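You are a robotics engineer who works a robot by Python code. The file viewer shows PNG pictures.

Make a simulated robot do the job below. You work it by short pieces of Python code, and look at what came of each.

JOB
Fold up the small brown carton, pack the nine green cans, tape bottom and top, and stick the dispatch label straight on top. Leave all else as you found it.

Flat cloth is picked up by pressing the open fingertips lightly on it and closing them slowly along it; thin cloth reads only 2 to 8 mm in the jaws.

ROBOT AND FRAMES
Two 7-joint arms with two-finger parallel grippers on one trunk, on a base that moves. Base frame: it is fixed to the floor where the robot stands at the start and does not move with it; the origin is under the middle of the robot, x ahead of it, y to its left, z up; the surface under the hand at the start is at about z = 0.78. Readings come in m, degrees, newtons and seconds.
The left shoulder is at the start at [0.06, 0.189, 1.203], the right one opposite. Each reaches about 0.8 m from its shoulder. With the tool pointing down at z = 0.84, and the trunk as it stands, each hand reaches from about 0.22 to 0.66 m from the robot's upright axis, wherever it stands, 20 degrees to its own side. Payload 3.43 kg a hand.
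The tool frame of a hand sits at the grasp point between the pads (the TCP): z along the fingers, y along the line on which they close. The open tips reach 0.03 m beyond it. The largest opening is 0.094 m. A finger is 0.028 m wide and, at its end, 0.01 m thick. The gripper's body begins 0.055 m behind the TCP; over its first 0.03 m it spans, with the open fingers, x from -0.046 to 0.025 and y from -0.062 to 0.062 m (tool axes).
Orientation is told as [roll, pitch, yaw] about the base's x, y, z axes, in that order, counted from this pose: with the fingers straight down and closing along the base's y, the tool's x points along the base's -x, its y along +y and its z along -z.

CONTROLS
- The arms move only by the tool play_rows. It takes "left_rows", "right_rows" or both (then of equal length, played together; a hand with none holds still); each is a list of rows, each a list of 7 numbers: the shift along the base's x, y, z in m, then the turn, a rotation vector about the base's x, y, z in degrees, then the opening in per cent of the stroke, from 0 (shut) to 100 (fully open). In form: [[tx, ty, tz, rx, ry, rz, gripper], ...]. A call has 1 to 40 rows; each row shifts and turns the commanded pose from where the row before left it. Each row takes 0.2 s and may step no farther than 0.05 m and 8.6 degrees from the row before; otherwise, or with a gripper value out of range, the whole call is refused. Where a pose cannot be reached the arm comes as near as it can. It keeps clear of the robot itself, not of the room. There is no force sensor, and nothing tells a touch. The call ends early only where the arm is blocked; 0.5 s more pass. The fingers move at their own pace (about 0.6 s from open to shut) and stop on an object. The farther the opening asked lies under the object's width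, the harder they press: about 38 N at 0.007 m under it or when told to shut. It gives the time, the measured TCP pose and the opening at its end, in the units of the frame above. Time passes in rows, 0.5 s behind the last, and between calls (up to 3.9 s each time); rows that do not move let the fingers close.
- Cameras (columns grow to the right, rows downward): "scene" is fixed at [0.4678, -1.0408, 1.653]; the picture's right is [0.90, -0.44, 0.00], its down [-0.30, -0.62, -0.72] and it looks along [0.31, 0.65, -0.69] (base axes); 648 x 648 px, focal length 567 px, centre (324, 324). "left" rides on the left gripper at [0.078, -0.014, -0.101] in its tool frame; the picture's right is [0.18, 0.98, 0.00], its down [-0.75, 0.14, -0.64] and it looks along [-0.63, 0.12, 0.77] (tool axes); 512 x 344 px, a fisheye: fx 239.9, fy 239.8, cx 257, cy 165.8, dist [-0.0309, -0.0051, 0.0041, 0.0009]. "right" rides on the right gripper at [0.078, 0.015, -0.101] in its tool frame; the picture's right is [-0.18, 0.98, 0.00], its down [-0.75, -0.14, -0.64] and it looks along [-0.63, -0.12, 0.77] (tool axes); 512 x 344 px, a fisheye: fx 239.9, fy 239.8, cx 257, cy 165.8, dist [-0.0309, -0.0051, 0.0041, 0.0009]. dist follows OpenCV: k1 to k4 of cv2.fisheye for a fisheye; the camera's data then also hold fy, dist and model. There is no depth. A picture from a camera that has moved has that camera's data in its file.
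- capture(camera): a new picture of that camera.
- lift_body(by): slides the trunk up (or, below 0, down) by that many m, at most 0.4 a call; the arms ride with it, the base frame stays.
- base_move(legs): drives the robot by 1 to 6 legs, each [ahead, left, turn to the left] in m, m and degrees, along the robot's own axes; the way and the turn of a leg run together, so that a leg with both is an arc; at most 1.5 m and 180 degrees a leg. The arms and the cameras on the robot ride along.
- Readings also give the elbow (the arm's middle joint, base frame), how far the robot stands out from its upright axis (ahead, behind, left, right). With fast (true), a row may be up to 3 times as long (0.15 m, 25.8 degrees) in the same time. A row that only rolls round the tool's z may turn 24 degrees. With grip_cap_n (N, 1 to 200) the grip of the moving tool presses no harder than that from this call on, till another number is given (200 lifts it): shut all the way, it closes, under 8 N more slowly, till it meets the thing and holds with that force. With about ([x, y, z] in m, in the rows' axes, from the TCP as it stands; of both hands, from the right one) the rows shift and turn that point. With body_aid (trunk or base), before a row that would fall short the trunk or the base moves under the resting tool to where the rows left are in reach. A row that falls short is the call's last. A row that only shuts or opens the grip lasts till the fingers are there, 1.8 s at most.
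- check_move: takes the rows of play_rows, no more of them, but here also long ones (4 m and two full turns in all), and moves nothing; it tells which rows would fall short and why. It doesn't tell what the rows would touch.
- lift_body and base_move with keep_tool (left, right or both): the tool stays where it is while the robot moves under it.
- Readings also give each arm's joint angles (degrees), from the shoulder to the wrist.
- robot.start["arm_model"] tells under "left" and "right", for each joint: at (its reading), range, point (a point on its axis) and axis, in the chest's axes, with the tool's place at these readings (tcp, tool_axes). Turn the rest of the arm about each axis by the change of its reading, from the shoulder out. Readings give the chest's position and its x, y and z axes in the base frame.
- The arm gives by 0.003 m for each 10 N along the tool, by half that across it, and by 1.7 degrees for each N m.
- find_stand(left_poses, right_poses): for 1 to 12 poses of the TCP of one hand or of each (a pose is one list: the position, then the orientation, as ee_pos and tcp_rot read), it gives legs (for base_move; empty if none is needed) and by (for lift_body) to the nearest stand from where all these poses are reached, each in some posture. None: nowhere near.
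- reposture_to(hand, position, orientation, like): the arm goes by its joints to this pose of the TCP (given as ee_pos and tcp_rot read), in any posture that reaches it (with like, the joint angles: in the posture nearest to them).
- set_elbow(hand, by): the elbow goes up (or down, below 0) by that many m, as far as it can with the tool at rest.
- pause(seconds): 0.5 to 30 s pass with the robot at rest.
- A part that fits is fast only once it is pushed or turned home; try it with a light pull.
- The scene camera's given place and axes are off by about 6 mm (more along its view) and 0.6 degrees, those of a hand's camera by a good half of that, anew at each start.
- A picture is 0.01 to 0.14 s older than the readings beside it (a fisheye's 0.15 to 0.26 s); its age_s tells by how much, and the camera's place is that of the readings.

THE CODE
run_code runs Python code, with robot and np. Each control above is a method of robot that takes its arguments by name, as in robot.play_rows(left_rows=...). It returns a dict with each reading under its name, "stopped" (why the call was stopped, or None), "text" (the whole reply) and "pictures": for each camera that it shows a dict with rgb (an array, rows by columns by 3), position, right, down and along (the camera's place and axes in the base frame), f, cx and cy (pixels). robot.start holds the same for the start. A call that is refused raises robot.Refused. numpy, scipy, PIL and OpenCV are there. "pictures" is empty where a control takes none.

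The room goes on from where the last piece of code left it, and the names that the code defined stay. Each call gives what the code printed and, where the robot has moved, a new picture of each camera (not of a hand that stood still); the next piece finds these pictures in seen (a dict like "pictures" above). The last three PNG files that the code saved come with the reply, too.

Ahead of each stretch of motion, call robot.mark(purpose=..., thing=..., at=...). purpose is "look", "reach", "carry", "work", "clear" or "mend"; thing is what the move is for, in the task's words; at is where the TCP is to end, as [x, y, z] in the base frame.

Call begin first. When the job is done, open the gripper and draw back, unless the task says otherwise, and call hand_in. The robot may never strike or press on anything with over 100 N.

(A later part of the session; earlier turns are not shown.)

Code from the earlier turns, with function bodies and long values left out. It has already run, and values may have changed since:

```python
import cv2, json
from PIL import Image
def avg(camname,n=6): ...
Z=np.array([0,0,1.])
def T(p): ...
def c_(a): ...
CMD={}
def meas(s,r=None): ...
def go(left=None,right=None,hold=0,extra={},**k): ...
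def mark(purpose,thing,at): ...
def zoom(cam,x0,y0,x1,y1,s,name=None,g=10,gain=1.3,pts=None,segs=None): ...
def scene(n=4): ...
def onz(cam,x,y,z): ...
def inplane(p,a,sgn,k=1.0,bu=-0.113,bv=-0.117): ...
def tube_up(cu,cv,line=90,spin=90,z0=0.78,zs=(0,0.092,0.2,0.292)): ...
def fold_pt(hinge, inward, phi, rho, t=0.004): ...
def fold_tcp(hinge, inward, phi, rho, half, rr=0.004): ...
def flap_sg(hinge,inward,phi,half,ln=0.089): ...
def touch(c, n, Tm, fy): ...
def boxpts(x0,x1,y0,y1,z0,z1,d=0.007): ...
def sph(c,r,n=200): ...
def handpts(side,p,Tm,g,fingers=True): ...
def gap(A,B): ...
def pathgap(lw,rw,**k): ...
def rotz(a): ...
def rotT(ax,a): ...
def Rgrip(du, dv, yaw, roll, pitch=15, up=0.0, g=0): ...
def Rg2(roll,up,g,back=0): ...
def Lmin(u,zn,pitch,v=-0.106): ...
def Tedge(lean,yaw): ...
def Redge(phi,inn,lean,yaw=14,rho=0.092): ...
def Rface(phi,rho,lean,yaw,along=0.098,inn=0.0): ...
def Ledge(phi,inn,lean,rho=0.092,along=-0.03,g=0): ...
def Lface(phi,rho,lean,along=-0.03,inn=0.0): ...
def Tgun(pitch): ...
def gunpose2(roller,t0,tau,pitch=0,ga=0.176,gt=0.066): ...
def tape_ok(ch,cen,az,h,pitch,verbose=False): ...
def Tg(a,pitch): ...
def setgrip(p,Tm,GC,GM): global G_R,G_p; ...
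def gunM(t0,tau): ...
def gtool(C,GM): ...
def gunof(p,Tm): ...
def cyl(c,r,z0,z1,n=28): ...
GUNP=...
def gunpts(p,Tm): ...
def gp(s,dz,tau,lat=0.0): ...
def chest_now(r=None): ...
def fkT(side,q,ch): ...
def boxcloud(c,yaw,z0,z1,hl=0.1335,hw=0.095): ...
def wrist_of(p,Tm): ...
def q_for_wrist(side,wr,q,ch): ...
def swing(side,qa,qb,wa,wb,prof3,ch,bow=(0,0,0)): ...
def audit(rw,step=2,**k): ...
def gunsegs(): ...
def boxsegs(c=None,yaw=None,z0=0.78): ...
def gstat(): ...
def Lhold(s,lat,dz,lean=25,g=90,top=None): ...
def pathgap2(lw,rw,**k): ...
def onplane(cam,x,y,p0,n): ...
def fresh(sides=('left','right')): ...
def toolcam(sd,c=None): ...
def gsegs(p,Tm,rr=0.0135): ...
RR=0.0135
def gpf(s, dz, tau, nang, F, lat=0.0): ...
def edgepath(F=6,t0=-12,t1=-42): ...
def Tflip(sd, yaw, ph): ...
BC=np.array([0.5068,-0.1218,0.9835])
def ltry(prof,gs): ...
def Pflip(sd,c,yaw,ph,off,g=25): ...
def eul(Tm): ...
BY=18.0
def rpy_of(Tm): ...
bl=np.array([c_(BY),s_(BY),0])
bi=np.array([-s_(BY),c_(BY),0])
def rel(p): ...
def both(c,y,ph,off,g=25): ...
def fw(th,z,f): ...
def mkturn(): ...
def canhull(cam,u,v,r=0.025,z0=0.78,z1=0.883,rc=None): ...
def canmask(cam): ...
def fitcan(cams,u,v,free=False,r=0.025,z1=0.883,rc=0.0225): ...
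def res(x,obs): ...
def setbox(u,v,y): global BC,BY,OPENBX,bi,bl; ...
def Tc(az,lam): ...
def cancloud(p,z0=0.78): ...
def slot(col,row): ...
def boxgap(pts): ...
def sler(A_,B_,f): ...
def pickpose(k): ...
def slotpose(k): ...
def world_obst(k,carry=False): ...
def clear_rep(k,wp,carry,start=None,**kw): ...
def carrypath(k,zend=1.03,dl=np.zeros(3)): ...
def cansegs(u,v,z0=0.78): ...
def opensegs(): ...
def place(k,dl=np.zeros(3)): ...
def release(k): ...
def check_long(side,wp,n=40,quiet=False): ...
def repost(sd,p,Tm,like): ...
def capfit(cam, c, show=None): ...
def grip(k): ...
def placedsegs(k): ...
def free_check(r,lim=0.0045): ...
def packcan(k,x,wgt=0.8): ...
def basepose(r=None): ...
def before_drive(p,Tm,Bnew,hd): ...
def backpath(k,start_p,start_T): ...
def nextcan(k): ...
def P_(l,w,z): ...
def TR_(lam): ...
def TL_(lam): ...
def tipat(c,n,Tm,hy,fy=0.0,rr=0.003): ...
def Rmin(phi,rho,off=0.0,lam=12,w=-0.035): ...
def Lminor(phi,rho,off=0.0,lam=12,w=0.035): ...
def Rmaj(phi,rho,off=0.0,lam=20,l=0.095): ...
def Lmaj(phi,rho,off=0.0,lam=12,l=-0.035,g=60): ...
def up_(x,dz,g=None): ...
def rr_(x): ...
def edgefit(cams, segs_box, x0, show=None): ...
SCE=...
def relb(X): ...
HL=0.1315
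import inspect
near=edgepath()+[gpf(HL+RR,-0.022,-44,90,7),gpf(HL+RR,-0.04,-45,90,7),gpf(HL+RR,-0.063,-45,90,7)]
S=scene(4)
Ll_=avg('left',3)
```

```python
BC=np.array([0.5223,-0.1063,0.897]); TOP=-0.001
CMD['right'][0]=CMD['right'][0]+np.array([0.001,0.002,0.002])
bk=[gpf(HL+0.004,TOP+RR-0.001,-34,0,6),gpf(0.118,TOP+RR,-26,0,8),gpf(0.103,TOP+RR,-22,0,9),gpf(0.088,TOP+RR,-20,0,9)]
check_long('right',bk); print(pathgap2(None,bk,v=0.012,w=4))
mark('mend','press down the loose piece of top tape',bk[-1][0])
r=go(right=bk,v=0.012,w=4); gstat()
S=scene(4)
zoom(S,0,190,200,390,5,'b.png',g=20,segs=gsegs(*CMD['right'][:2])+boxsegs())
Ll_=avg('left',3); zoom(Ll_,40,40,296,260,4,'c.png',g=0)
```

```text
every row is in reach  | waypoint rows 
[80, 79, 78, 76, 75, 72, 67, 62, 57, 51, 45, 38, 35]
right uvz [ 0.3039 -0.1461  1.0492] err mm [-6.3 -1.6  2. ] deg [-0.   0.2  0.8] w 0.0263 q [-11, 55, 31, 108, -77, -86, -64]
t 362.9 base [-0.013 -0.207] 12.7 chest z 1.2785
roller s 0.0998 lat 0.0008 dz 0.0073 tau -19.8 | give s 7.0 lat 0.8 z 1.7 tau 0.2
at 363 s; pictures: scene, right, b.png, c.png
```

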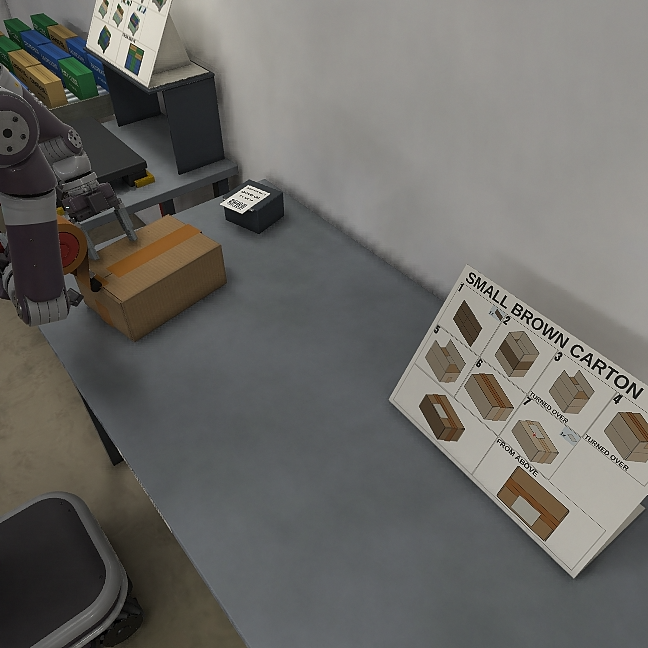

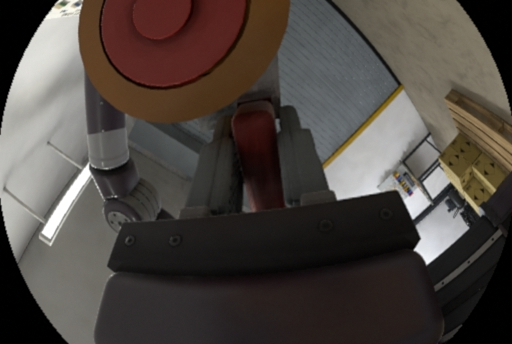

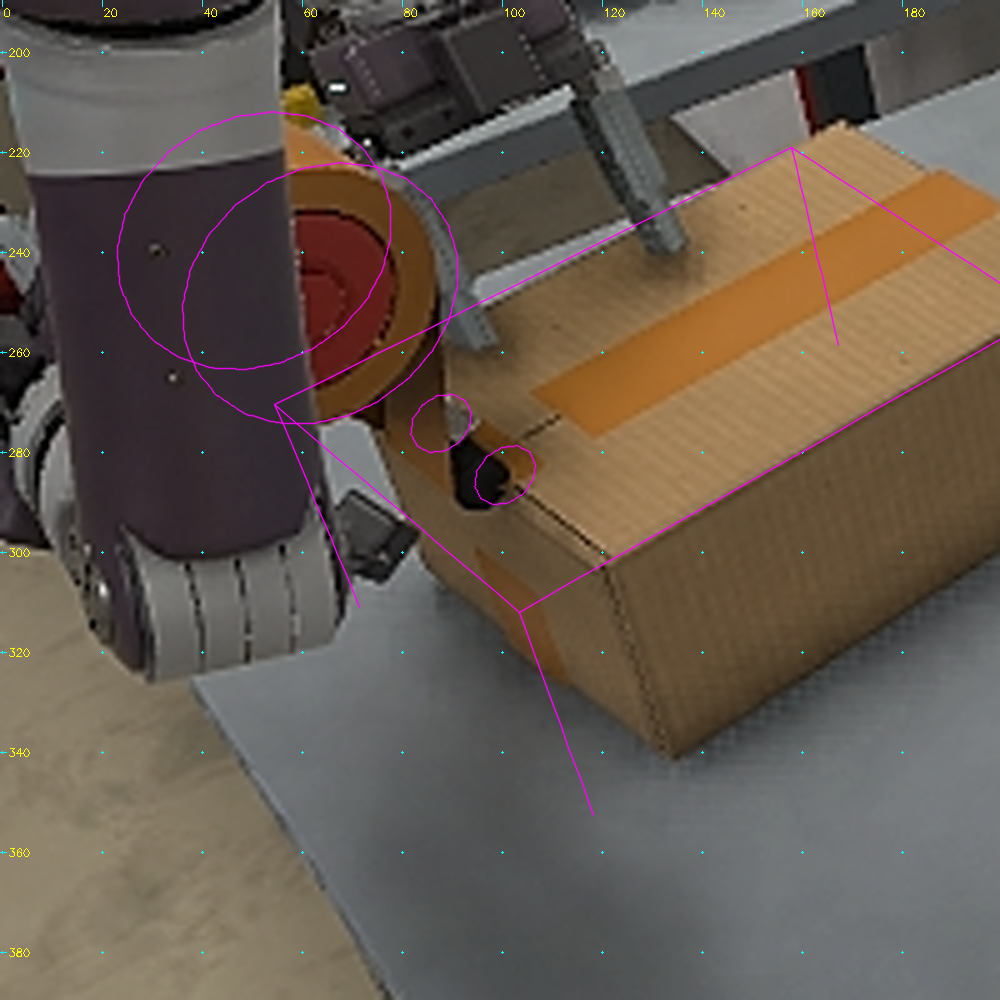

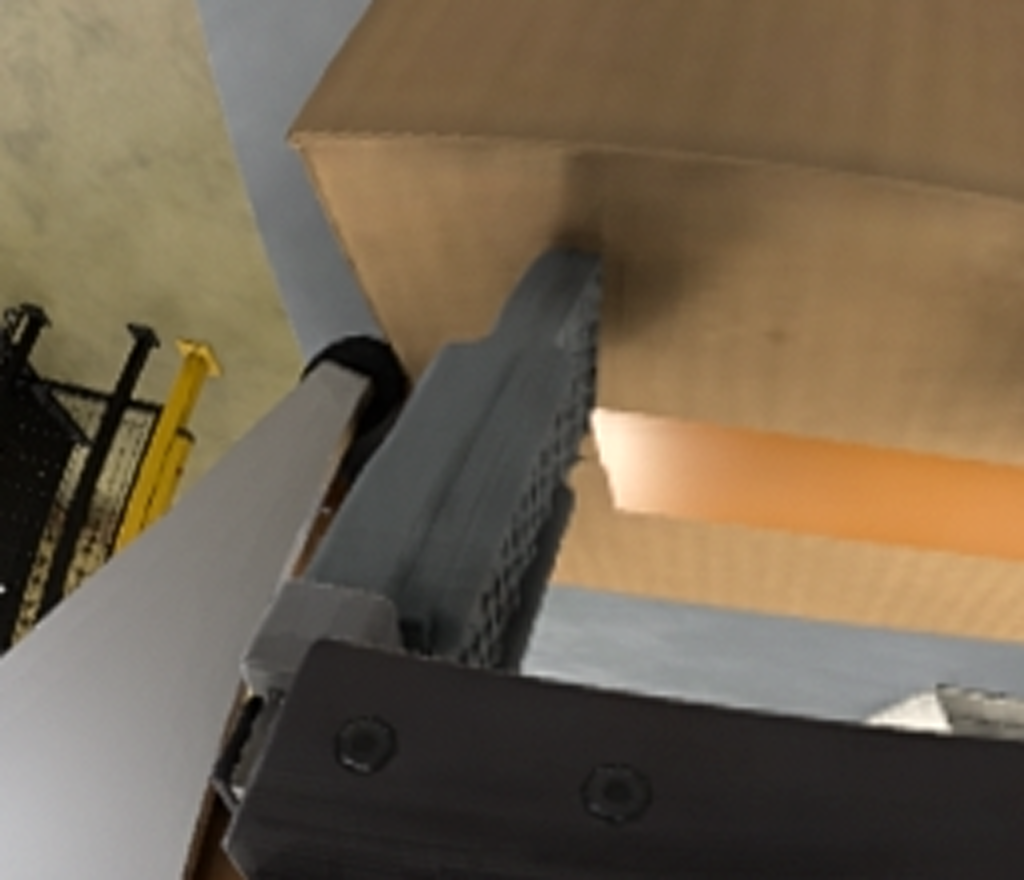

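```python
x=edgefit([S],[SCE],(BC[0]+0.036*bl[0],BC[1]+0.036*bl[1],BY)); print(x)
c2=np.array([x[0],x[1]+0.001,0.8955])
zoom(S,60,195,240,355,6,'b.png',g=10,segs=boxsegs(c2,x[2]-0.3)+gsegs(*meas('right')))
b2=rotz(x[2]-0.3)@np.array([1.,0,0]); i2=rotz(x[2]-0.3)@np.array([0,1.,0])
for nm,px in [('tape end R',(118.0,277.0)),('tape end L',(105.2,267.8)),('patch start R',(107.2,282.3)),('far L',(187.5,223))]:
    p=onz(S,*px,0.8955); d=p-c2; print(nm,'s %.4f lat %.4f'%(-d@b2,d@i2))
```

```text
[ 0.5582248  -0.09949701 10.02147847]
tape end R s 0.0889 lat -0.0210
tape end L s 0.0887 lat 0.0257
patch start R s 0.1137 lat -0.0187
far L s -0.1344 lat 0.0239
at 363 s; pictures: b.png
```

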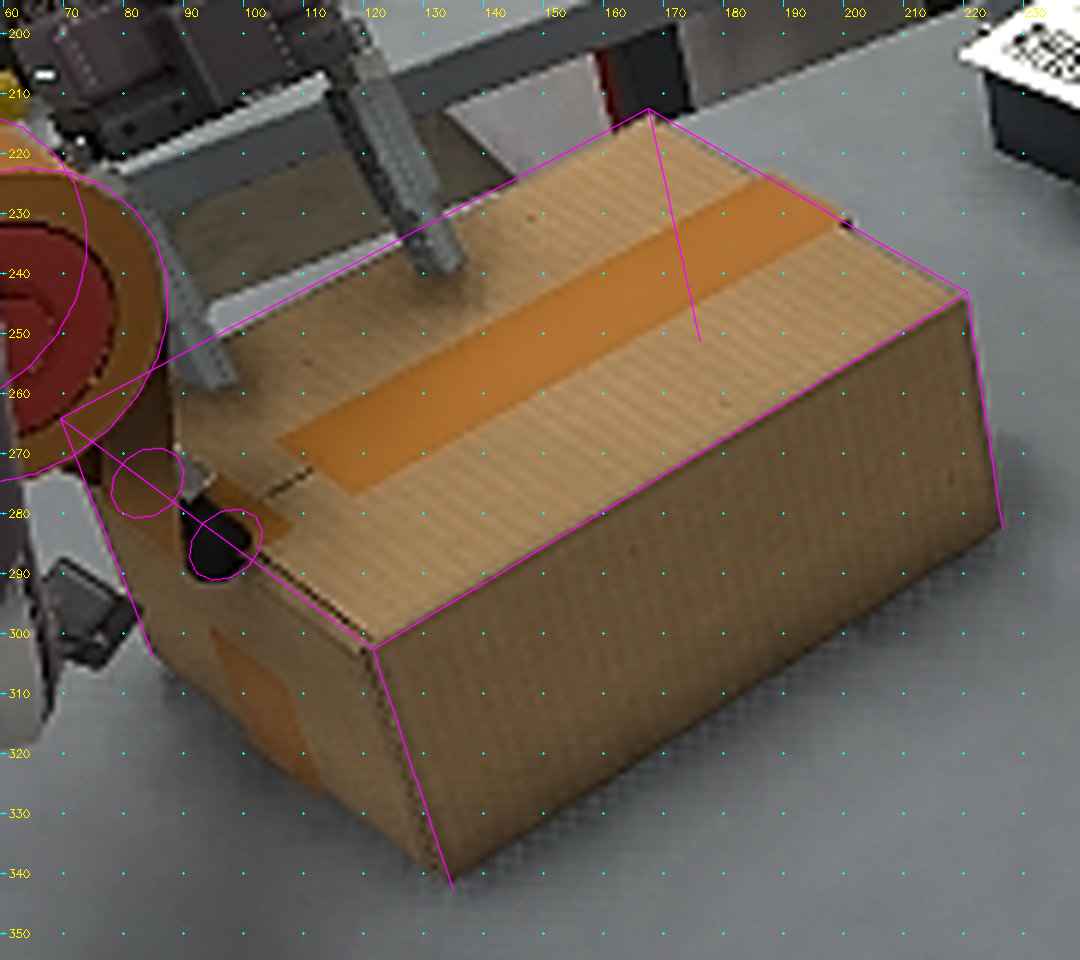

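```python
setbox(0.557,-0.0985,9.6); BC[2]=0.897
bk=[gp(0.137,TOP+RR+0.004,-19),gp(0.112,TOP+RR+0.005,-16),gp(0.096,TOP+RR+0.003,-15),gpf(0.094,TOP+RR,-15,0,11),gpf(0.104,TOP+RR,-15,0,11),gpf(0.118,TOP+RR,-15,0,11)]
check_long('right',bk); print(pathgap2(None,bk,v=0.008,w=4))
mark('mend','press down the loose piece of top tape',bk[-1][0])
r=go(right=bk,v=0.008,w=4); gstat()
S=scene(4)
zoom(S,60,195,240,355,6,'b.png',g=10,segs=boxsegs(BC-0.0015*Z)+gsegs(*CMD['right'][:2]))
Ll_=avg('left',3); zoom(Ll_,40,40,296,260,4,'c.png',g=0)
```

```text
every row is in reach  | waypoint rows 
[38, 43, 44, 41, 36, 31, 27, 25, 25, 25, 25, 27, 31, 34]
right uvz [ 0.3288 -0.1453  1.0578] err mm [0.1 1.5 0.8] deg [ 0.4 -2.6  0.1] w 0.0263 q [-10, 54, 28, 106, -80, -83, -56]
t 366.0 base [-0.013 -0.207] 12.7 chest z 1.2784
roller s 0.1164 lat 0.0015 dz 0.0113 tau -17.6 | give s -7.4 lat 1.5 z 6.0 tau -2.6
at 366 s; pictures: scene, right, b.png, c.png
```

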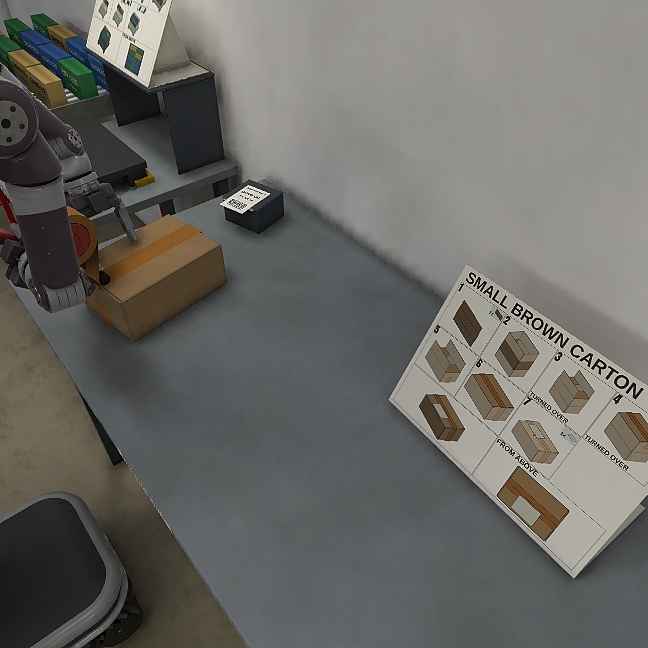

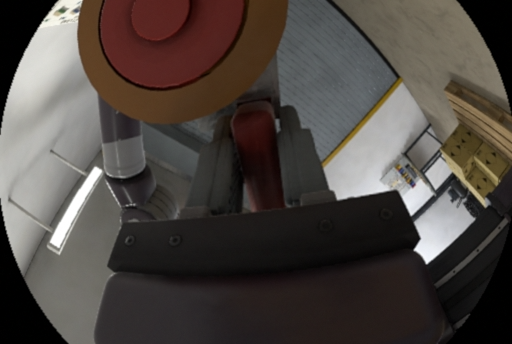

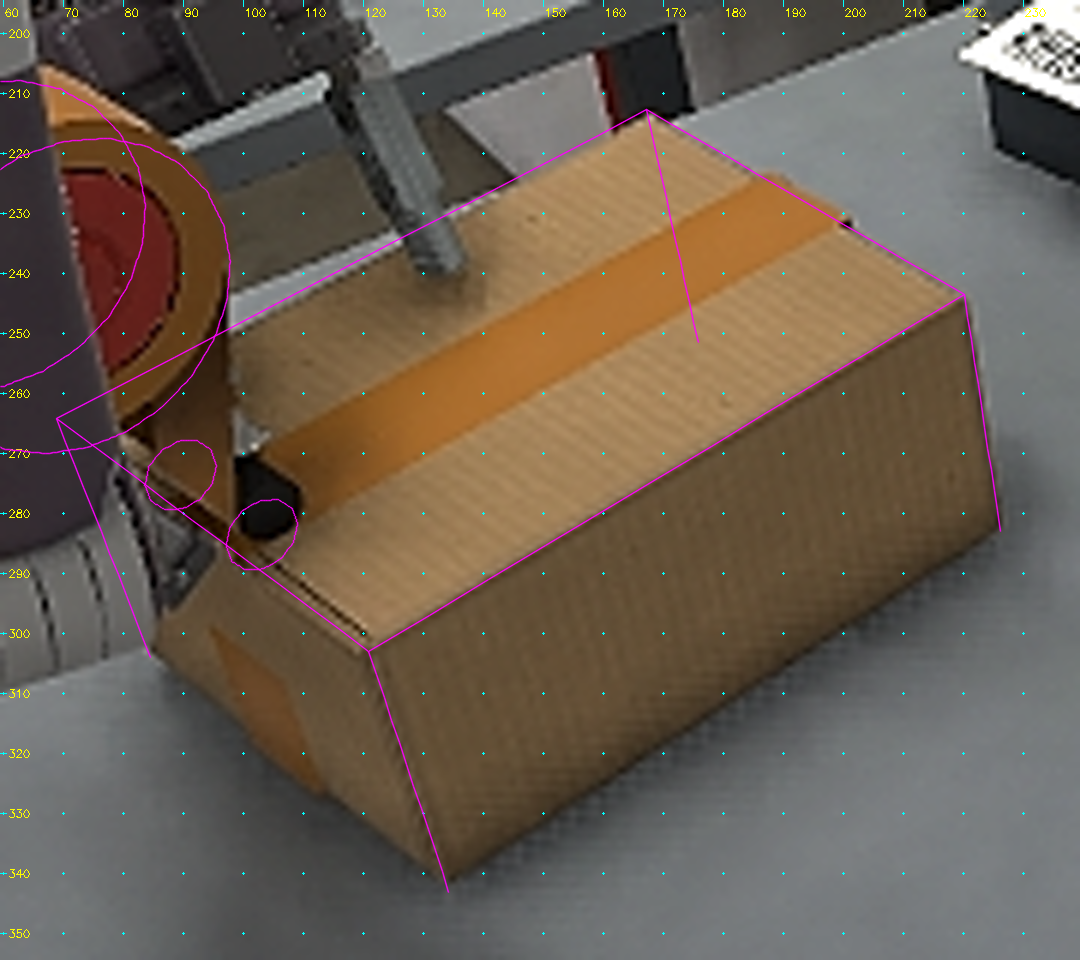

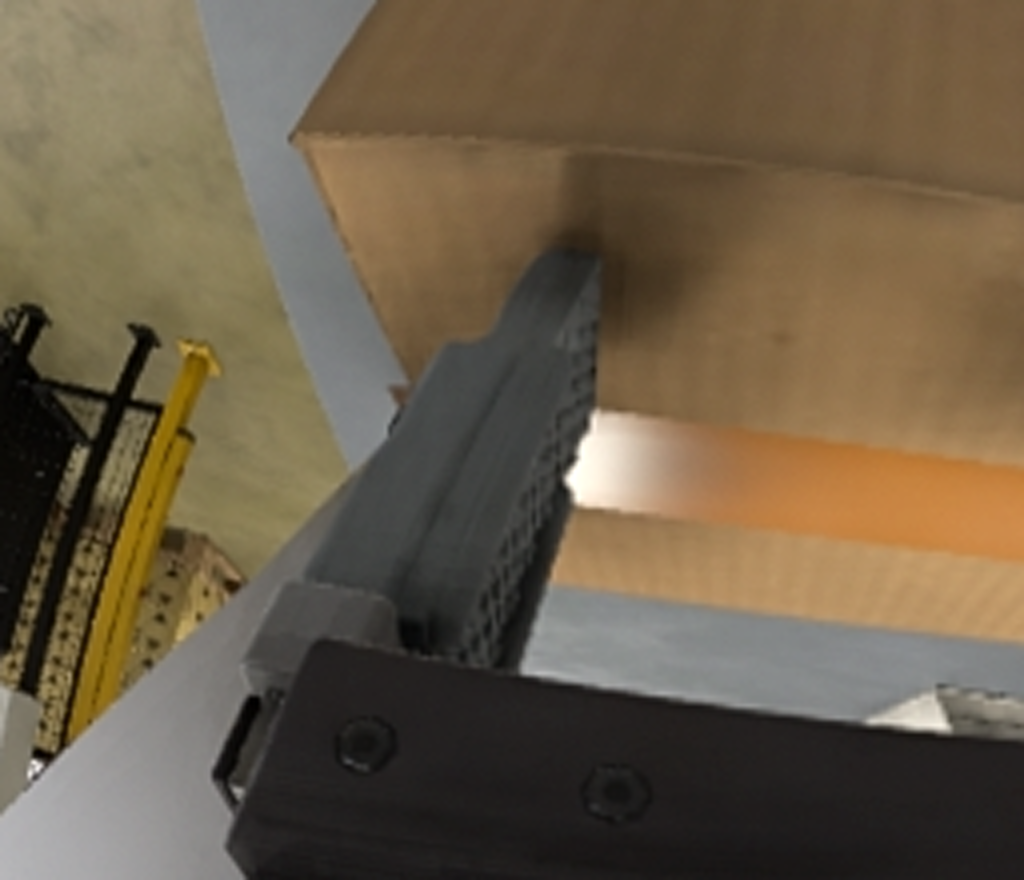

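```python
ne=[gpf(0.126,TOP+RR,-18,0,6),gp(HL+0.009,TOP+RR-0.001,-24),gp(HL+RR+0.004,0.003,-33),gp(HL+RR+0.003,-0.010,-41),gp(HL+RR-0.0035,-0.013,-43),gpf(HL+RR,-0.028,-44,90,6.5)]
nw=[gpf(HL+RR,-0.045,-45,90,6.5),gpf(HL+RR,-0.063,-45,90,6.5)]
check_long('right',ne+nw)
mark('work','tape over the near edge of the carton',ne[-1][0])
r=go(right=ne,v=0.011,w=4); gstat()
S=scene(4)
zoom(S,30,215,190,365,6,'b.png',g=10,gain=1.6,segs=boxsegs(BC-0.0015*Z)+gsegs(*CMD['right'][:2]))
Ll_=avg('left',3); zoom(Ll_,40,40,296,260,4,'c.png',g=0)
```

```text
every row is in reach  | waypoint rows 
right uvz [ 0.249  -0.1596  0.9544] err mm [-2.2  0.2 -0.1] deg [-0.4  0.   0.5] w 0.0263 q [-9, 76, 38, 92, -79, -92, -99]
t 369.4 base [-0.013 -0.207] 12.7 chest z 1.2815
roller s 0.1433 lat 0.0015 dz -0.0251 tau -43.9 | give s 2.3 lat 1.5 z -0.4 tau 0.1
at 369 s; pictures: scene, right, b.png, c.png
```

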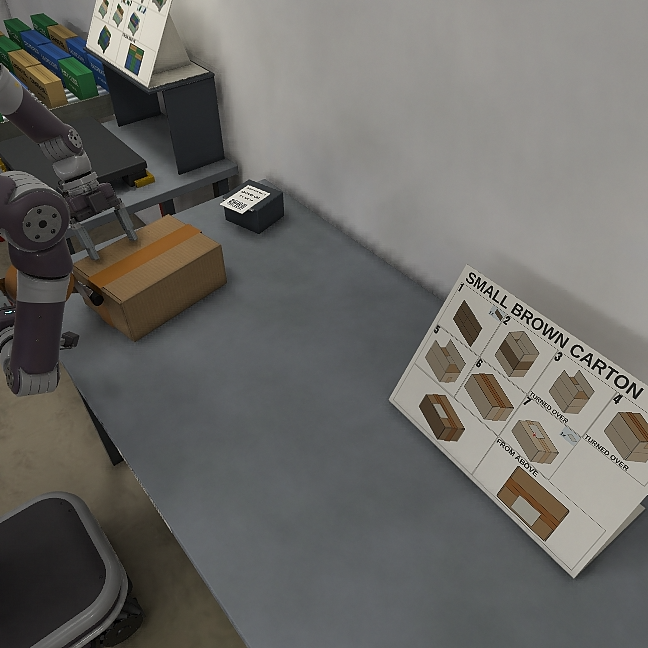

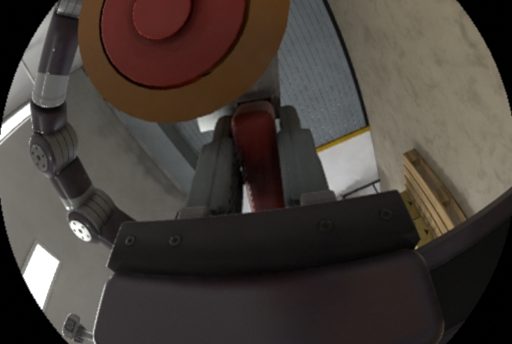

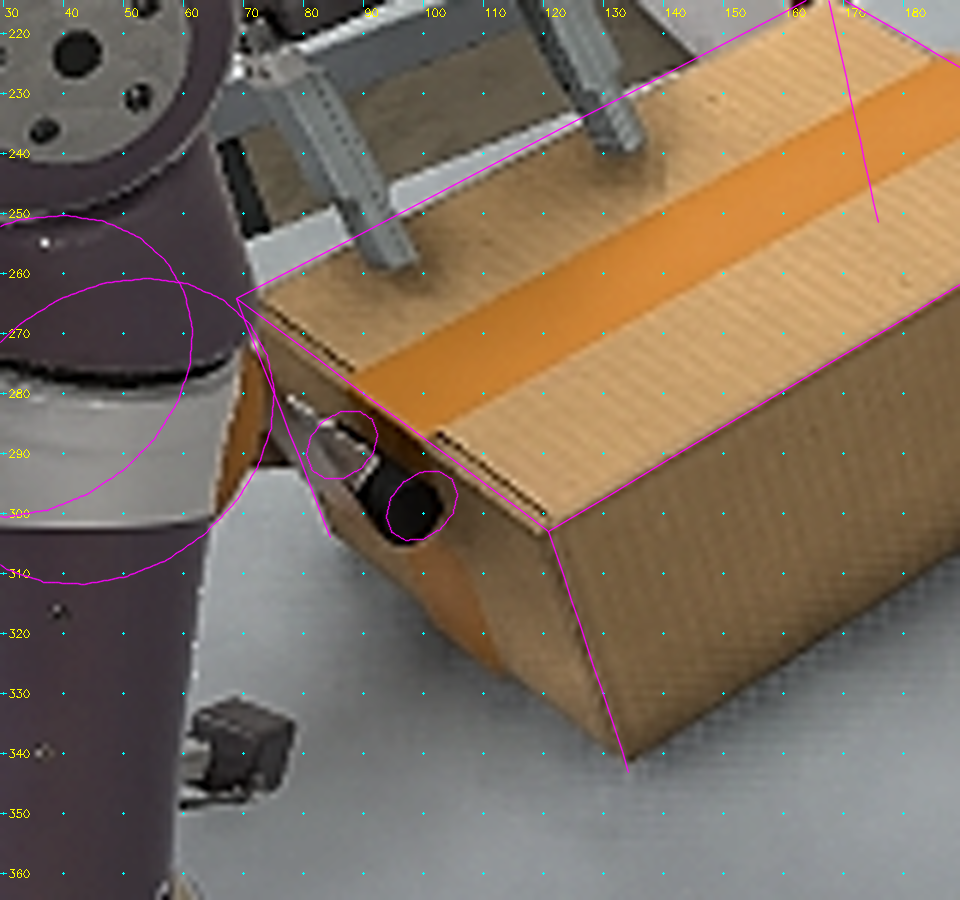

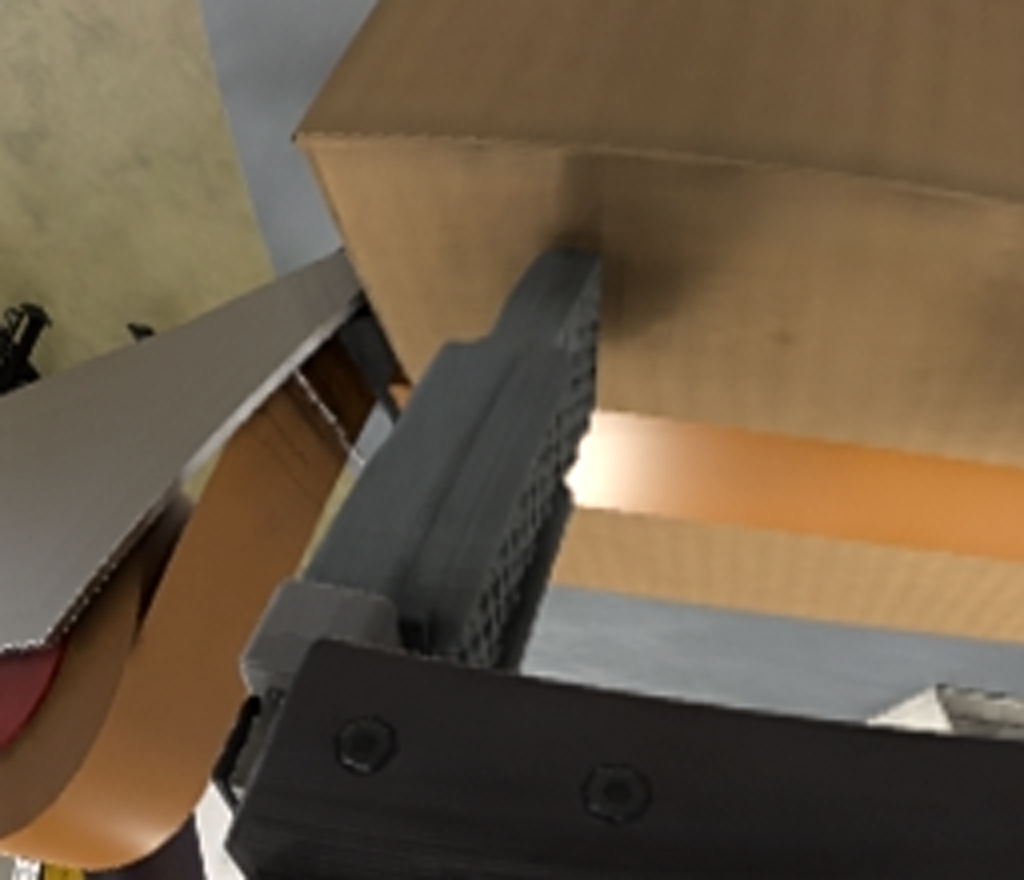

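```python
zoom(S,70,265,130,335,14,'a.png',g=10,gain=2.2)
pr=[gp(HL+RR-0.0075,-0.015,-44),gp(HL+RR-0.008,-0.024,-44)]
mark('work','press the tape on the near wall',pr[-1][0])
r=go(right=pr,v=0.006,w=4); gstat()
S=scene(6)
zoom(S,70,265,130,335,14,'b.png',g=10,gain=2.2)
Ll_=avg('left',3); zoom(Ll_,40,40,296,260,4,'c.png',g=0)
```

```text
right uvz [ 0.2513 -0.159   0.9551] err mm [-3.8  0.2 -0.1] deg [-0.3  0.6  0.7] w 0.0263 q [-9, 76, 38, 92, -79, -91, -98]
t 370.6 base [-0.013 -0.207] 12.7 chest z 1.2815
roller s 0.1418 lat 0.0025 dz -0.0260 tau -43.4 | give s 4.8 lat 2.5 z -2.0 tau 0.6
at 371 s; pictures: scene, a.png, b.png, c.png
```

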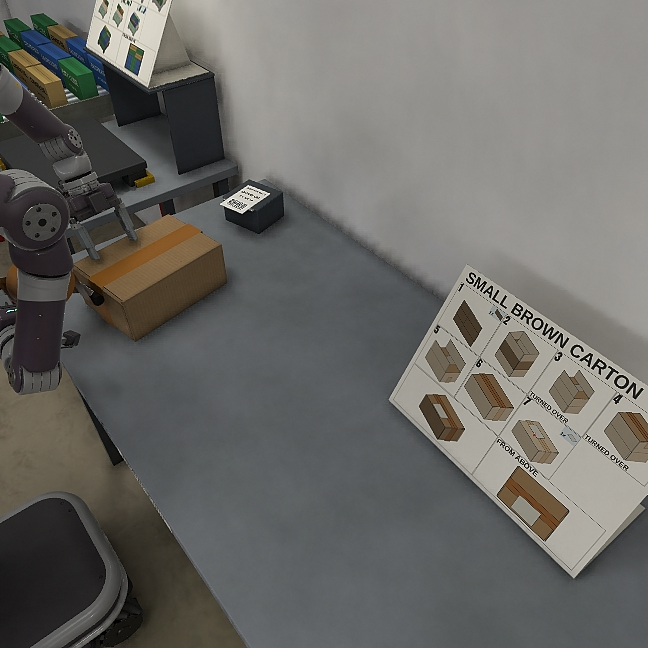

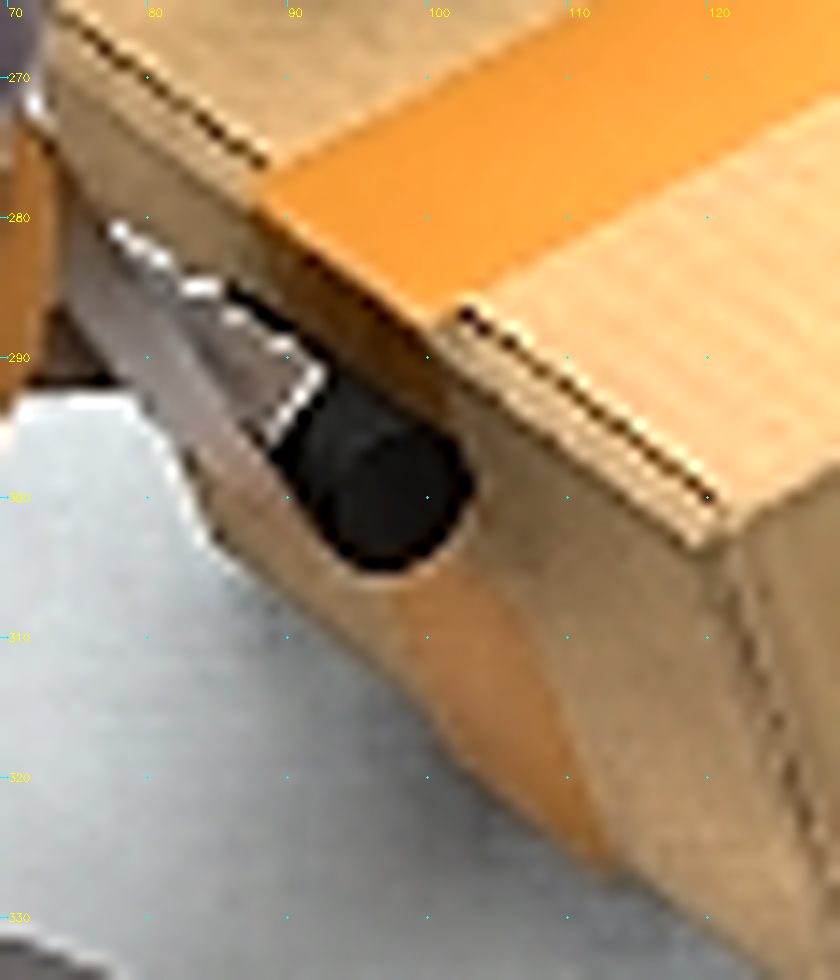

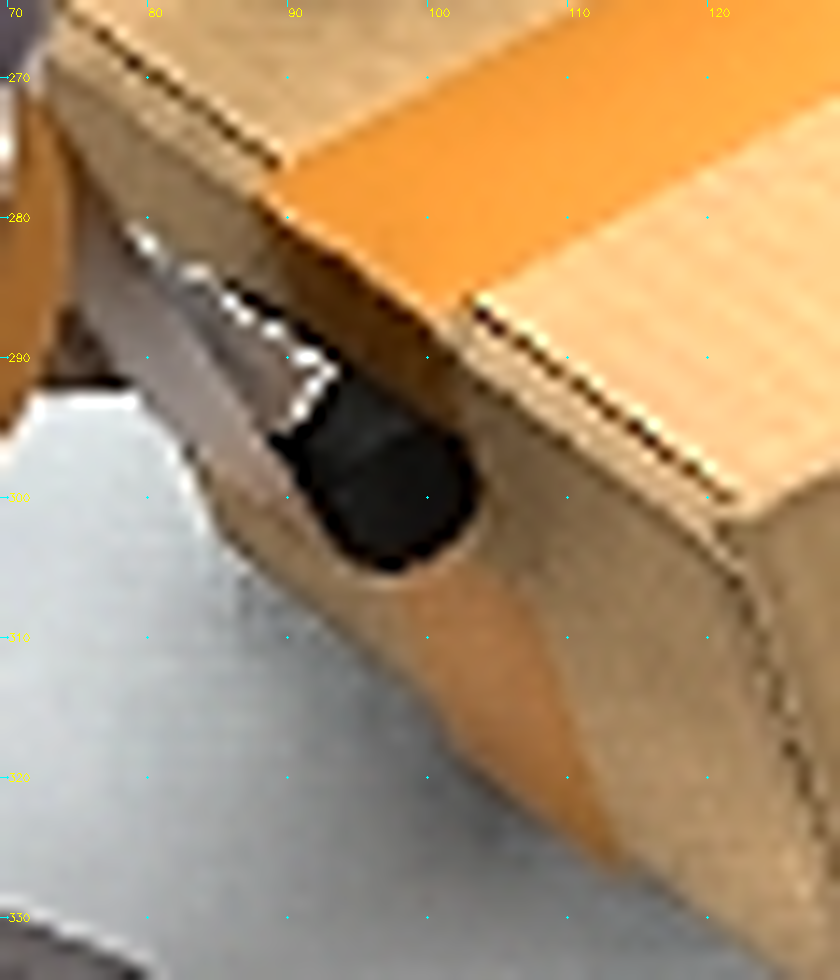

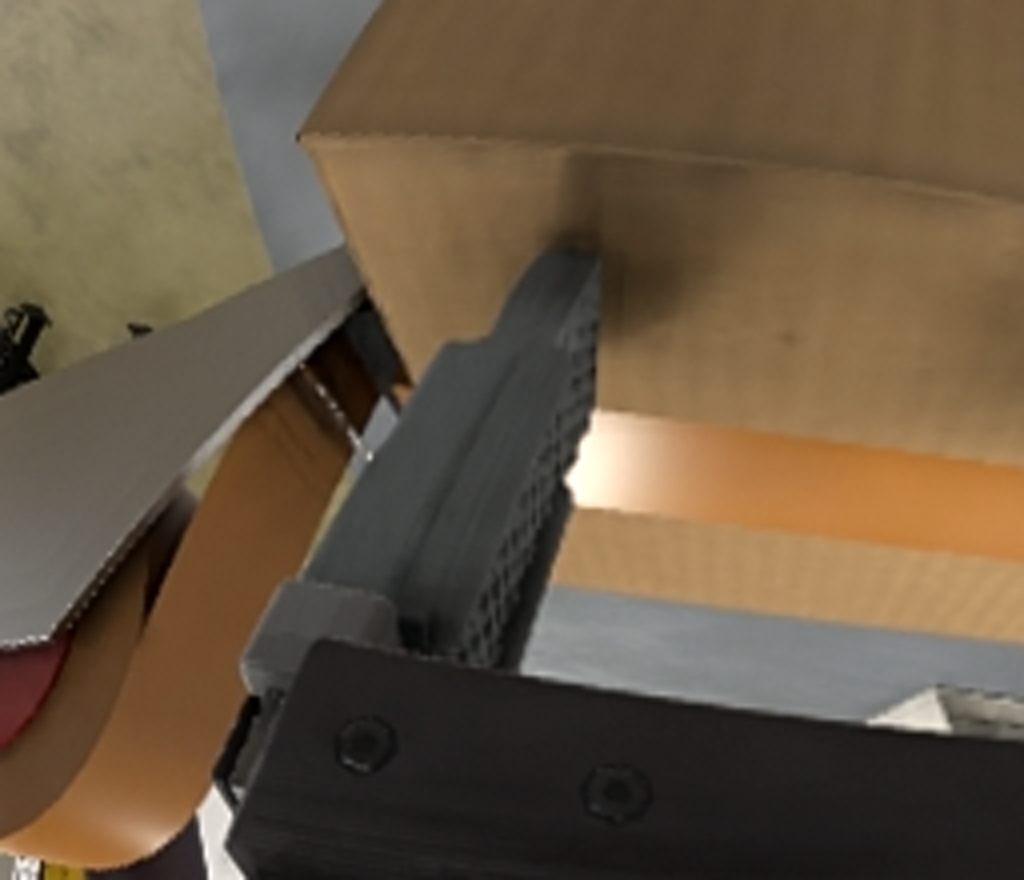

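```python
nw=[gp(HL+RR-0.007,-0.042,-45),gp(HL+RR-0.007,-0.060,-45)]
mark('work','tape down the near wall of the carton',nw[-1][0])
r=go(right=nw,v=0.011,w=4); gstat()
S=scene(6)
zoom(S,60,255,140,345,11,'b.png',g=10,gain=2.2)
print(edgefit([S],[SCE],(BC[0],BC[1],BY)))
```

```text
right uvz [ 0.2508 -0.1598  0.9144] err mm [-2.  -0.2 -1.8] deg [-0.6  0.4  0.5] w 0.0263 q [-10, 84, 36, 84, -79, -91, -98]
t 372.0 base [-0.013 -0.207] 12.7 chest z 1.2815
roller s 0.1408 lat 0.0009 dz -0.0634 tau -44.5 | give s 2.8 lat 0.9 z -3.4 tau 0.5
[ 0.55856724 -0.10089507 12.54068777]
at 372 s; pictures: scene, right, b.png
```

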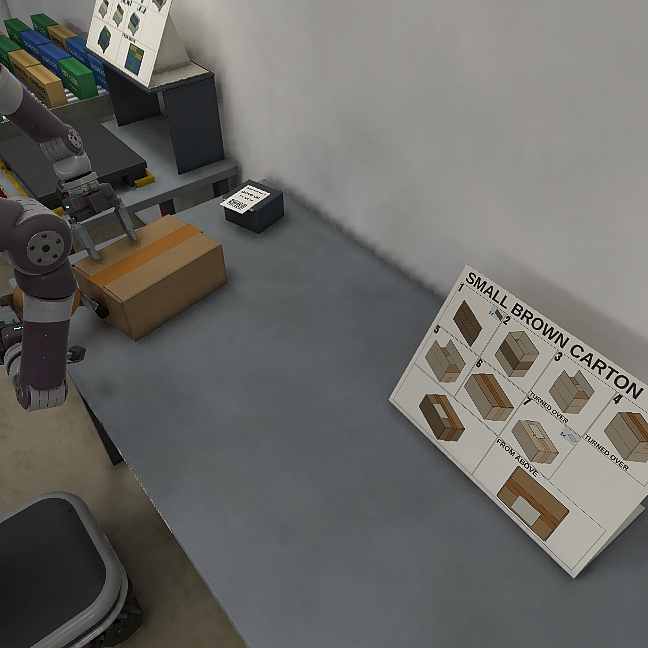

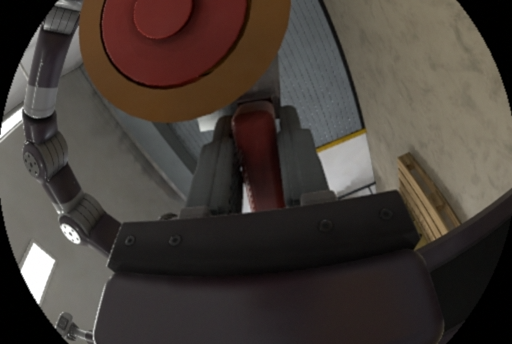

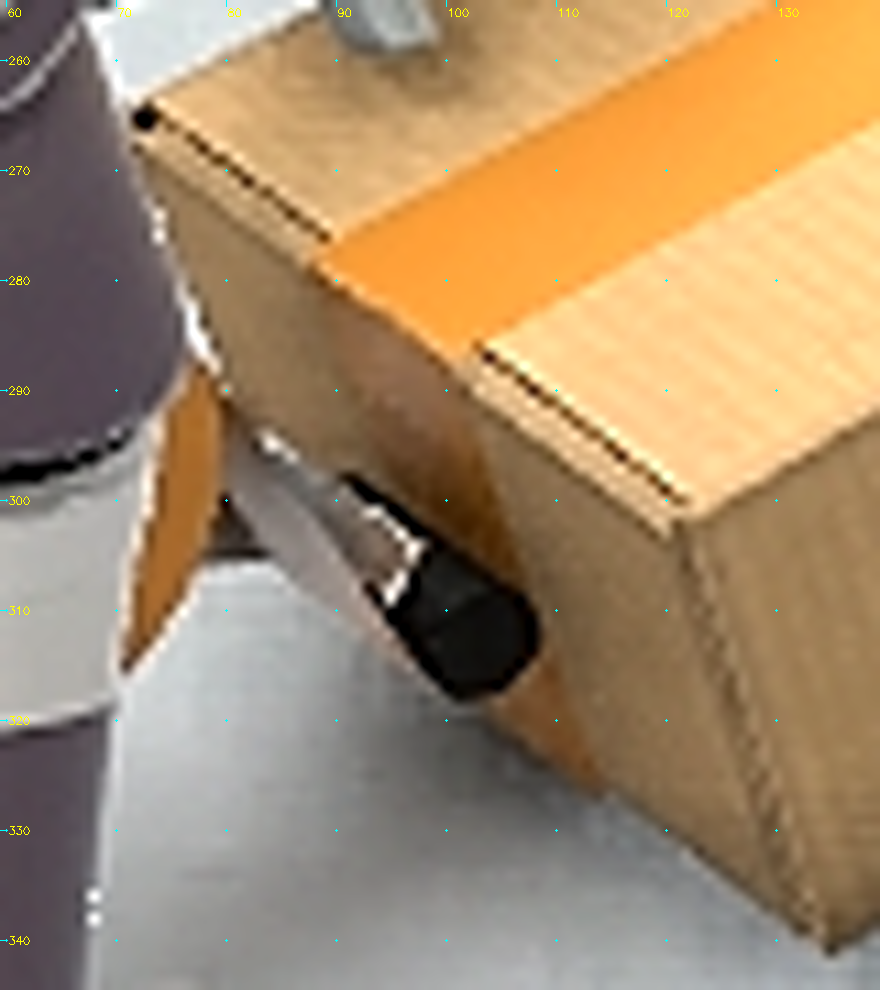

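```python
BC=BC+bl*0.002
bx=np.array([BC[0],BC[1],0])+boxpts(-HL,HL,-0.0945,0.0945,0.78,0.896,0.004)@rotz(BY).T
tb=boxpts(0.306,0.45,-0.4,0.1,0.74,0.78,0.004)
print(np.round(GUNP.min(0),3),np.round(GUNP.max(0),3))
import matplotlib; matplotlib.use('Agg')
```

```text
[-0.277 -0.054 -0.034] [0.012 0.127 0.03 ]
Traceback (most recent call last):
  File "code179", line 6, in <module>
    import matplotlib; matplotlib.use('Agg')
    ^^^^^^^^^^^^^^^^^
ModuleNotFoundError: No module named 'matplotlib'
at 372 s; pictures: none, as the robot has not moved
```

```python
cut=[gp(0.162,-0.068,-25),gp(0.198,-0.085,0),gp(0.240,-0.094,23),gp(0.285,-0.105,45),gp(0.31,-0.12,58)]
im=np.full((700,1000,3),255,np.uint8)
f=lambda s,z:(int((s-0.05)*2000),int((0.17-z)*2000))
cv2.rectangle(im,f(0,0),f(HL,-0.117),(150,110,60),2); se=(BC[0]-0.306)/c_(BY); cv2.rectangle(im,f(0,-0.117),f(se,-0.16),(90,90,90),2)
for k,(p,Tm,g) in enumerate(cut):
    A=gunpts(p,Tm); Hh=handpts('right',p,Tm,28); d=A-BC
    col=[(255,0,0),(0,160,0),(0,0,255),(200,0,200),(0,160,160)][k]
    if k in (0,2,4):
        for s,z in zip(-d@bl,d[:,2]): cv2.circle(im,f(s,z),1,col,-1)
    print(k,np.round(p,3),'box %d table %d left %d'%(1e3*gap(bx,np.vstack([A,Hh])),1e3*gap(tb,np.vstack([A,Hh])),1e3*gap(handpts('left',*CMD['left']),np.vstack([A,Hh]))))
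Image.fromarray(im).save('a.png')
check_long('right',cut)
```

```text
0 [ 0.268 -0.157  0.962] box 18 table 37 left 73
1 [ 0.301 -0.152  0.99 ] box 22 table 20 left 60
2 [ 0.333 -0.146  0.992] box 10 table 11 left 54
3 [ 0.358 -0.142  0.964] box 14 table 15 left 62
4 [ 0.369 -0.14   0.927] box 14 table 6 left 74
every row is in reach  | waypoint rows
at 372 s; pictures: scene, a.png
```

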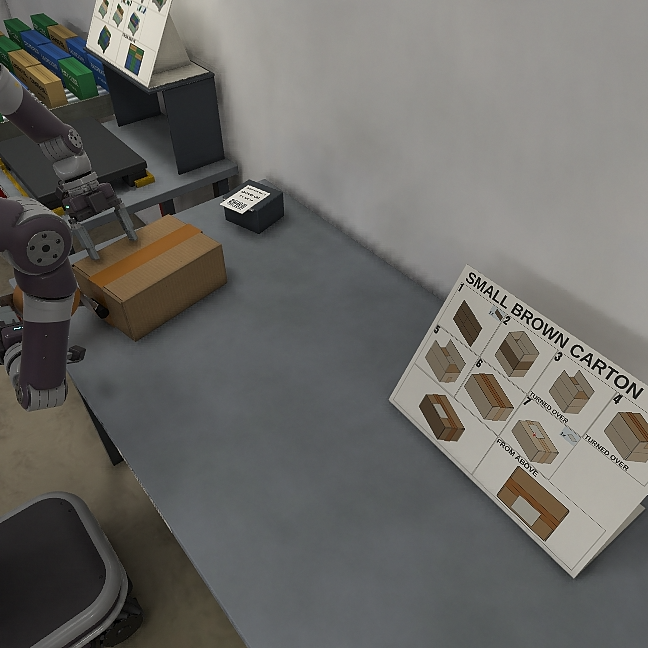

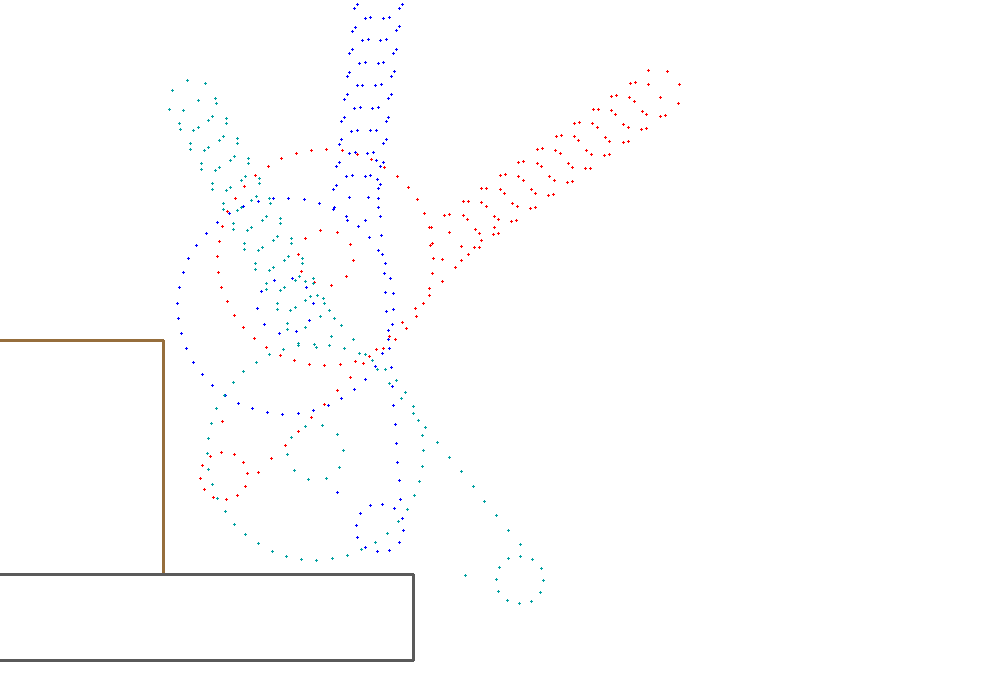

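```python
mark('work','cut the tape at the blade',cut[2][0])
r=go(right=cut[:3],v=0.025,w=6); gstat()
S=scene(6)
zoom(S,0,230,160,390,6,'b.png',g=10,gain=1.8)
Ll_=avg('left',3); zoom(Ll_,0,40,256,280,4,'c.png',g=0)
```

```text
right uvz [ 0.3322 -0.1448  0.9925] err mm [-0.6  1.3  0.2] deg [ 0.5 -0.6  0.2] w 0.0263 q [-10, 68, 21, 96, -87, -79, -14]
t 375.8 base [-0.013 -0.207] 12.7 chest z 1.2813
roller s 0.2383 lat 0.0025 dz -0.0938 tau 22.4 | give s -1.7 lat 2.5 z 0.2 tau -0.6
at 376 s; pictures: scene, right, b.png, c.png
```

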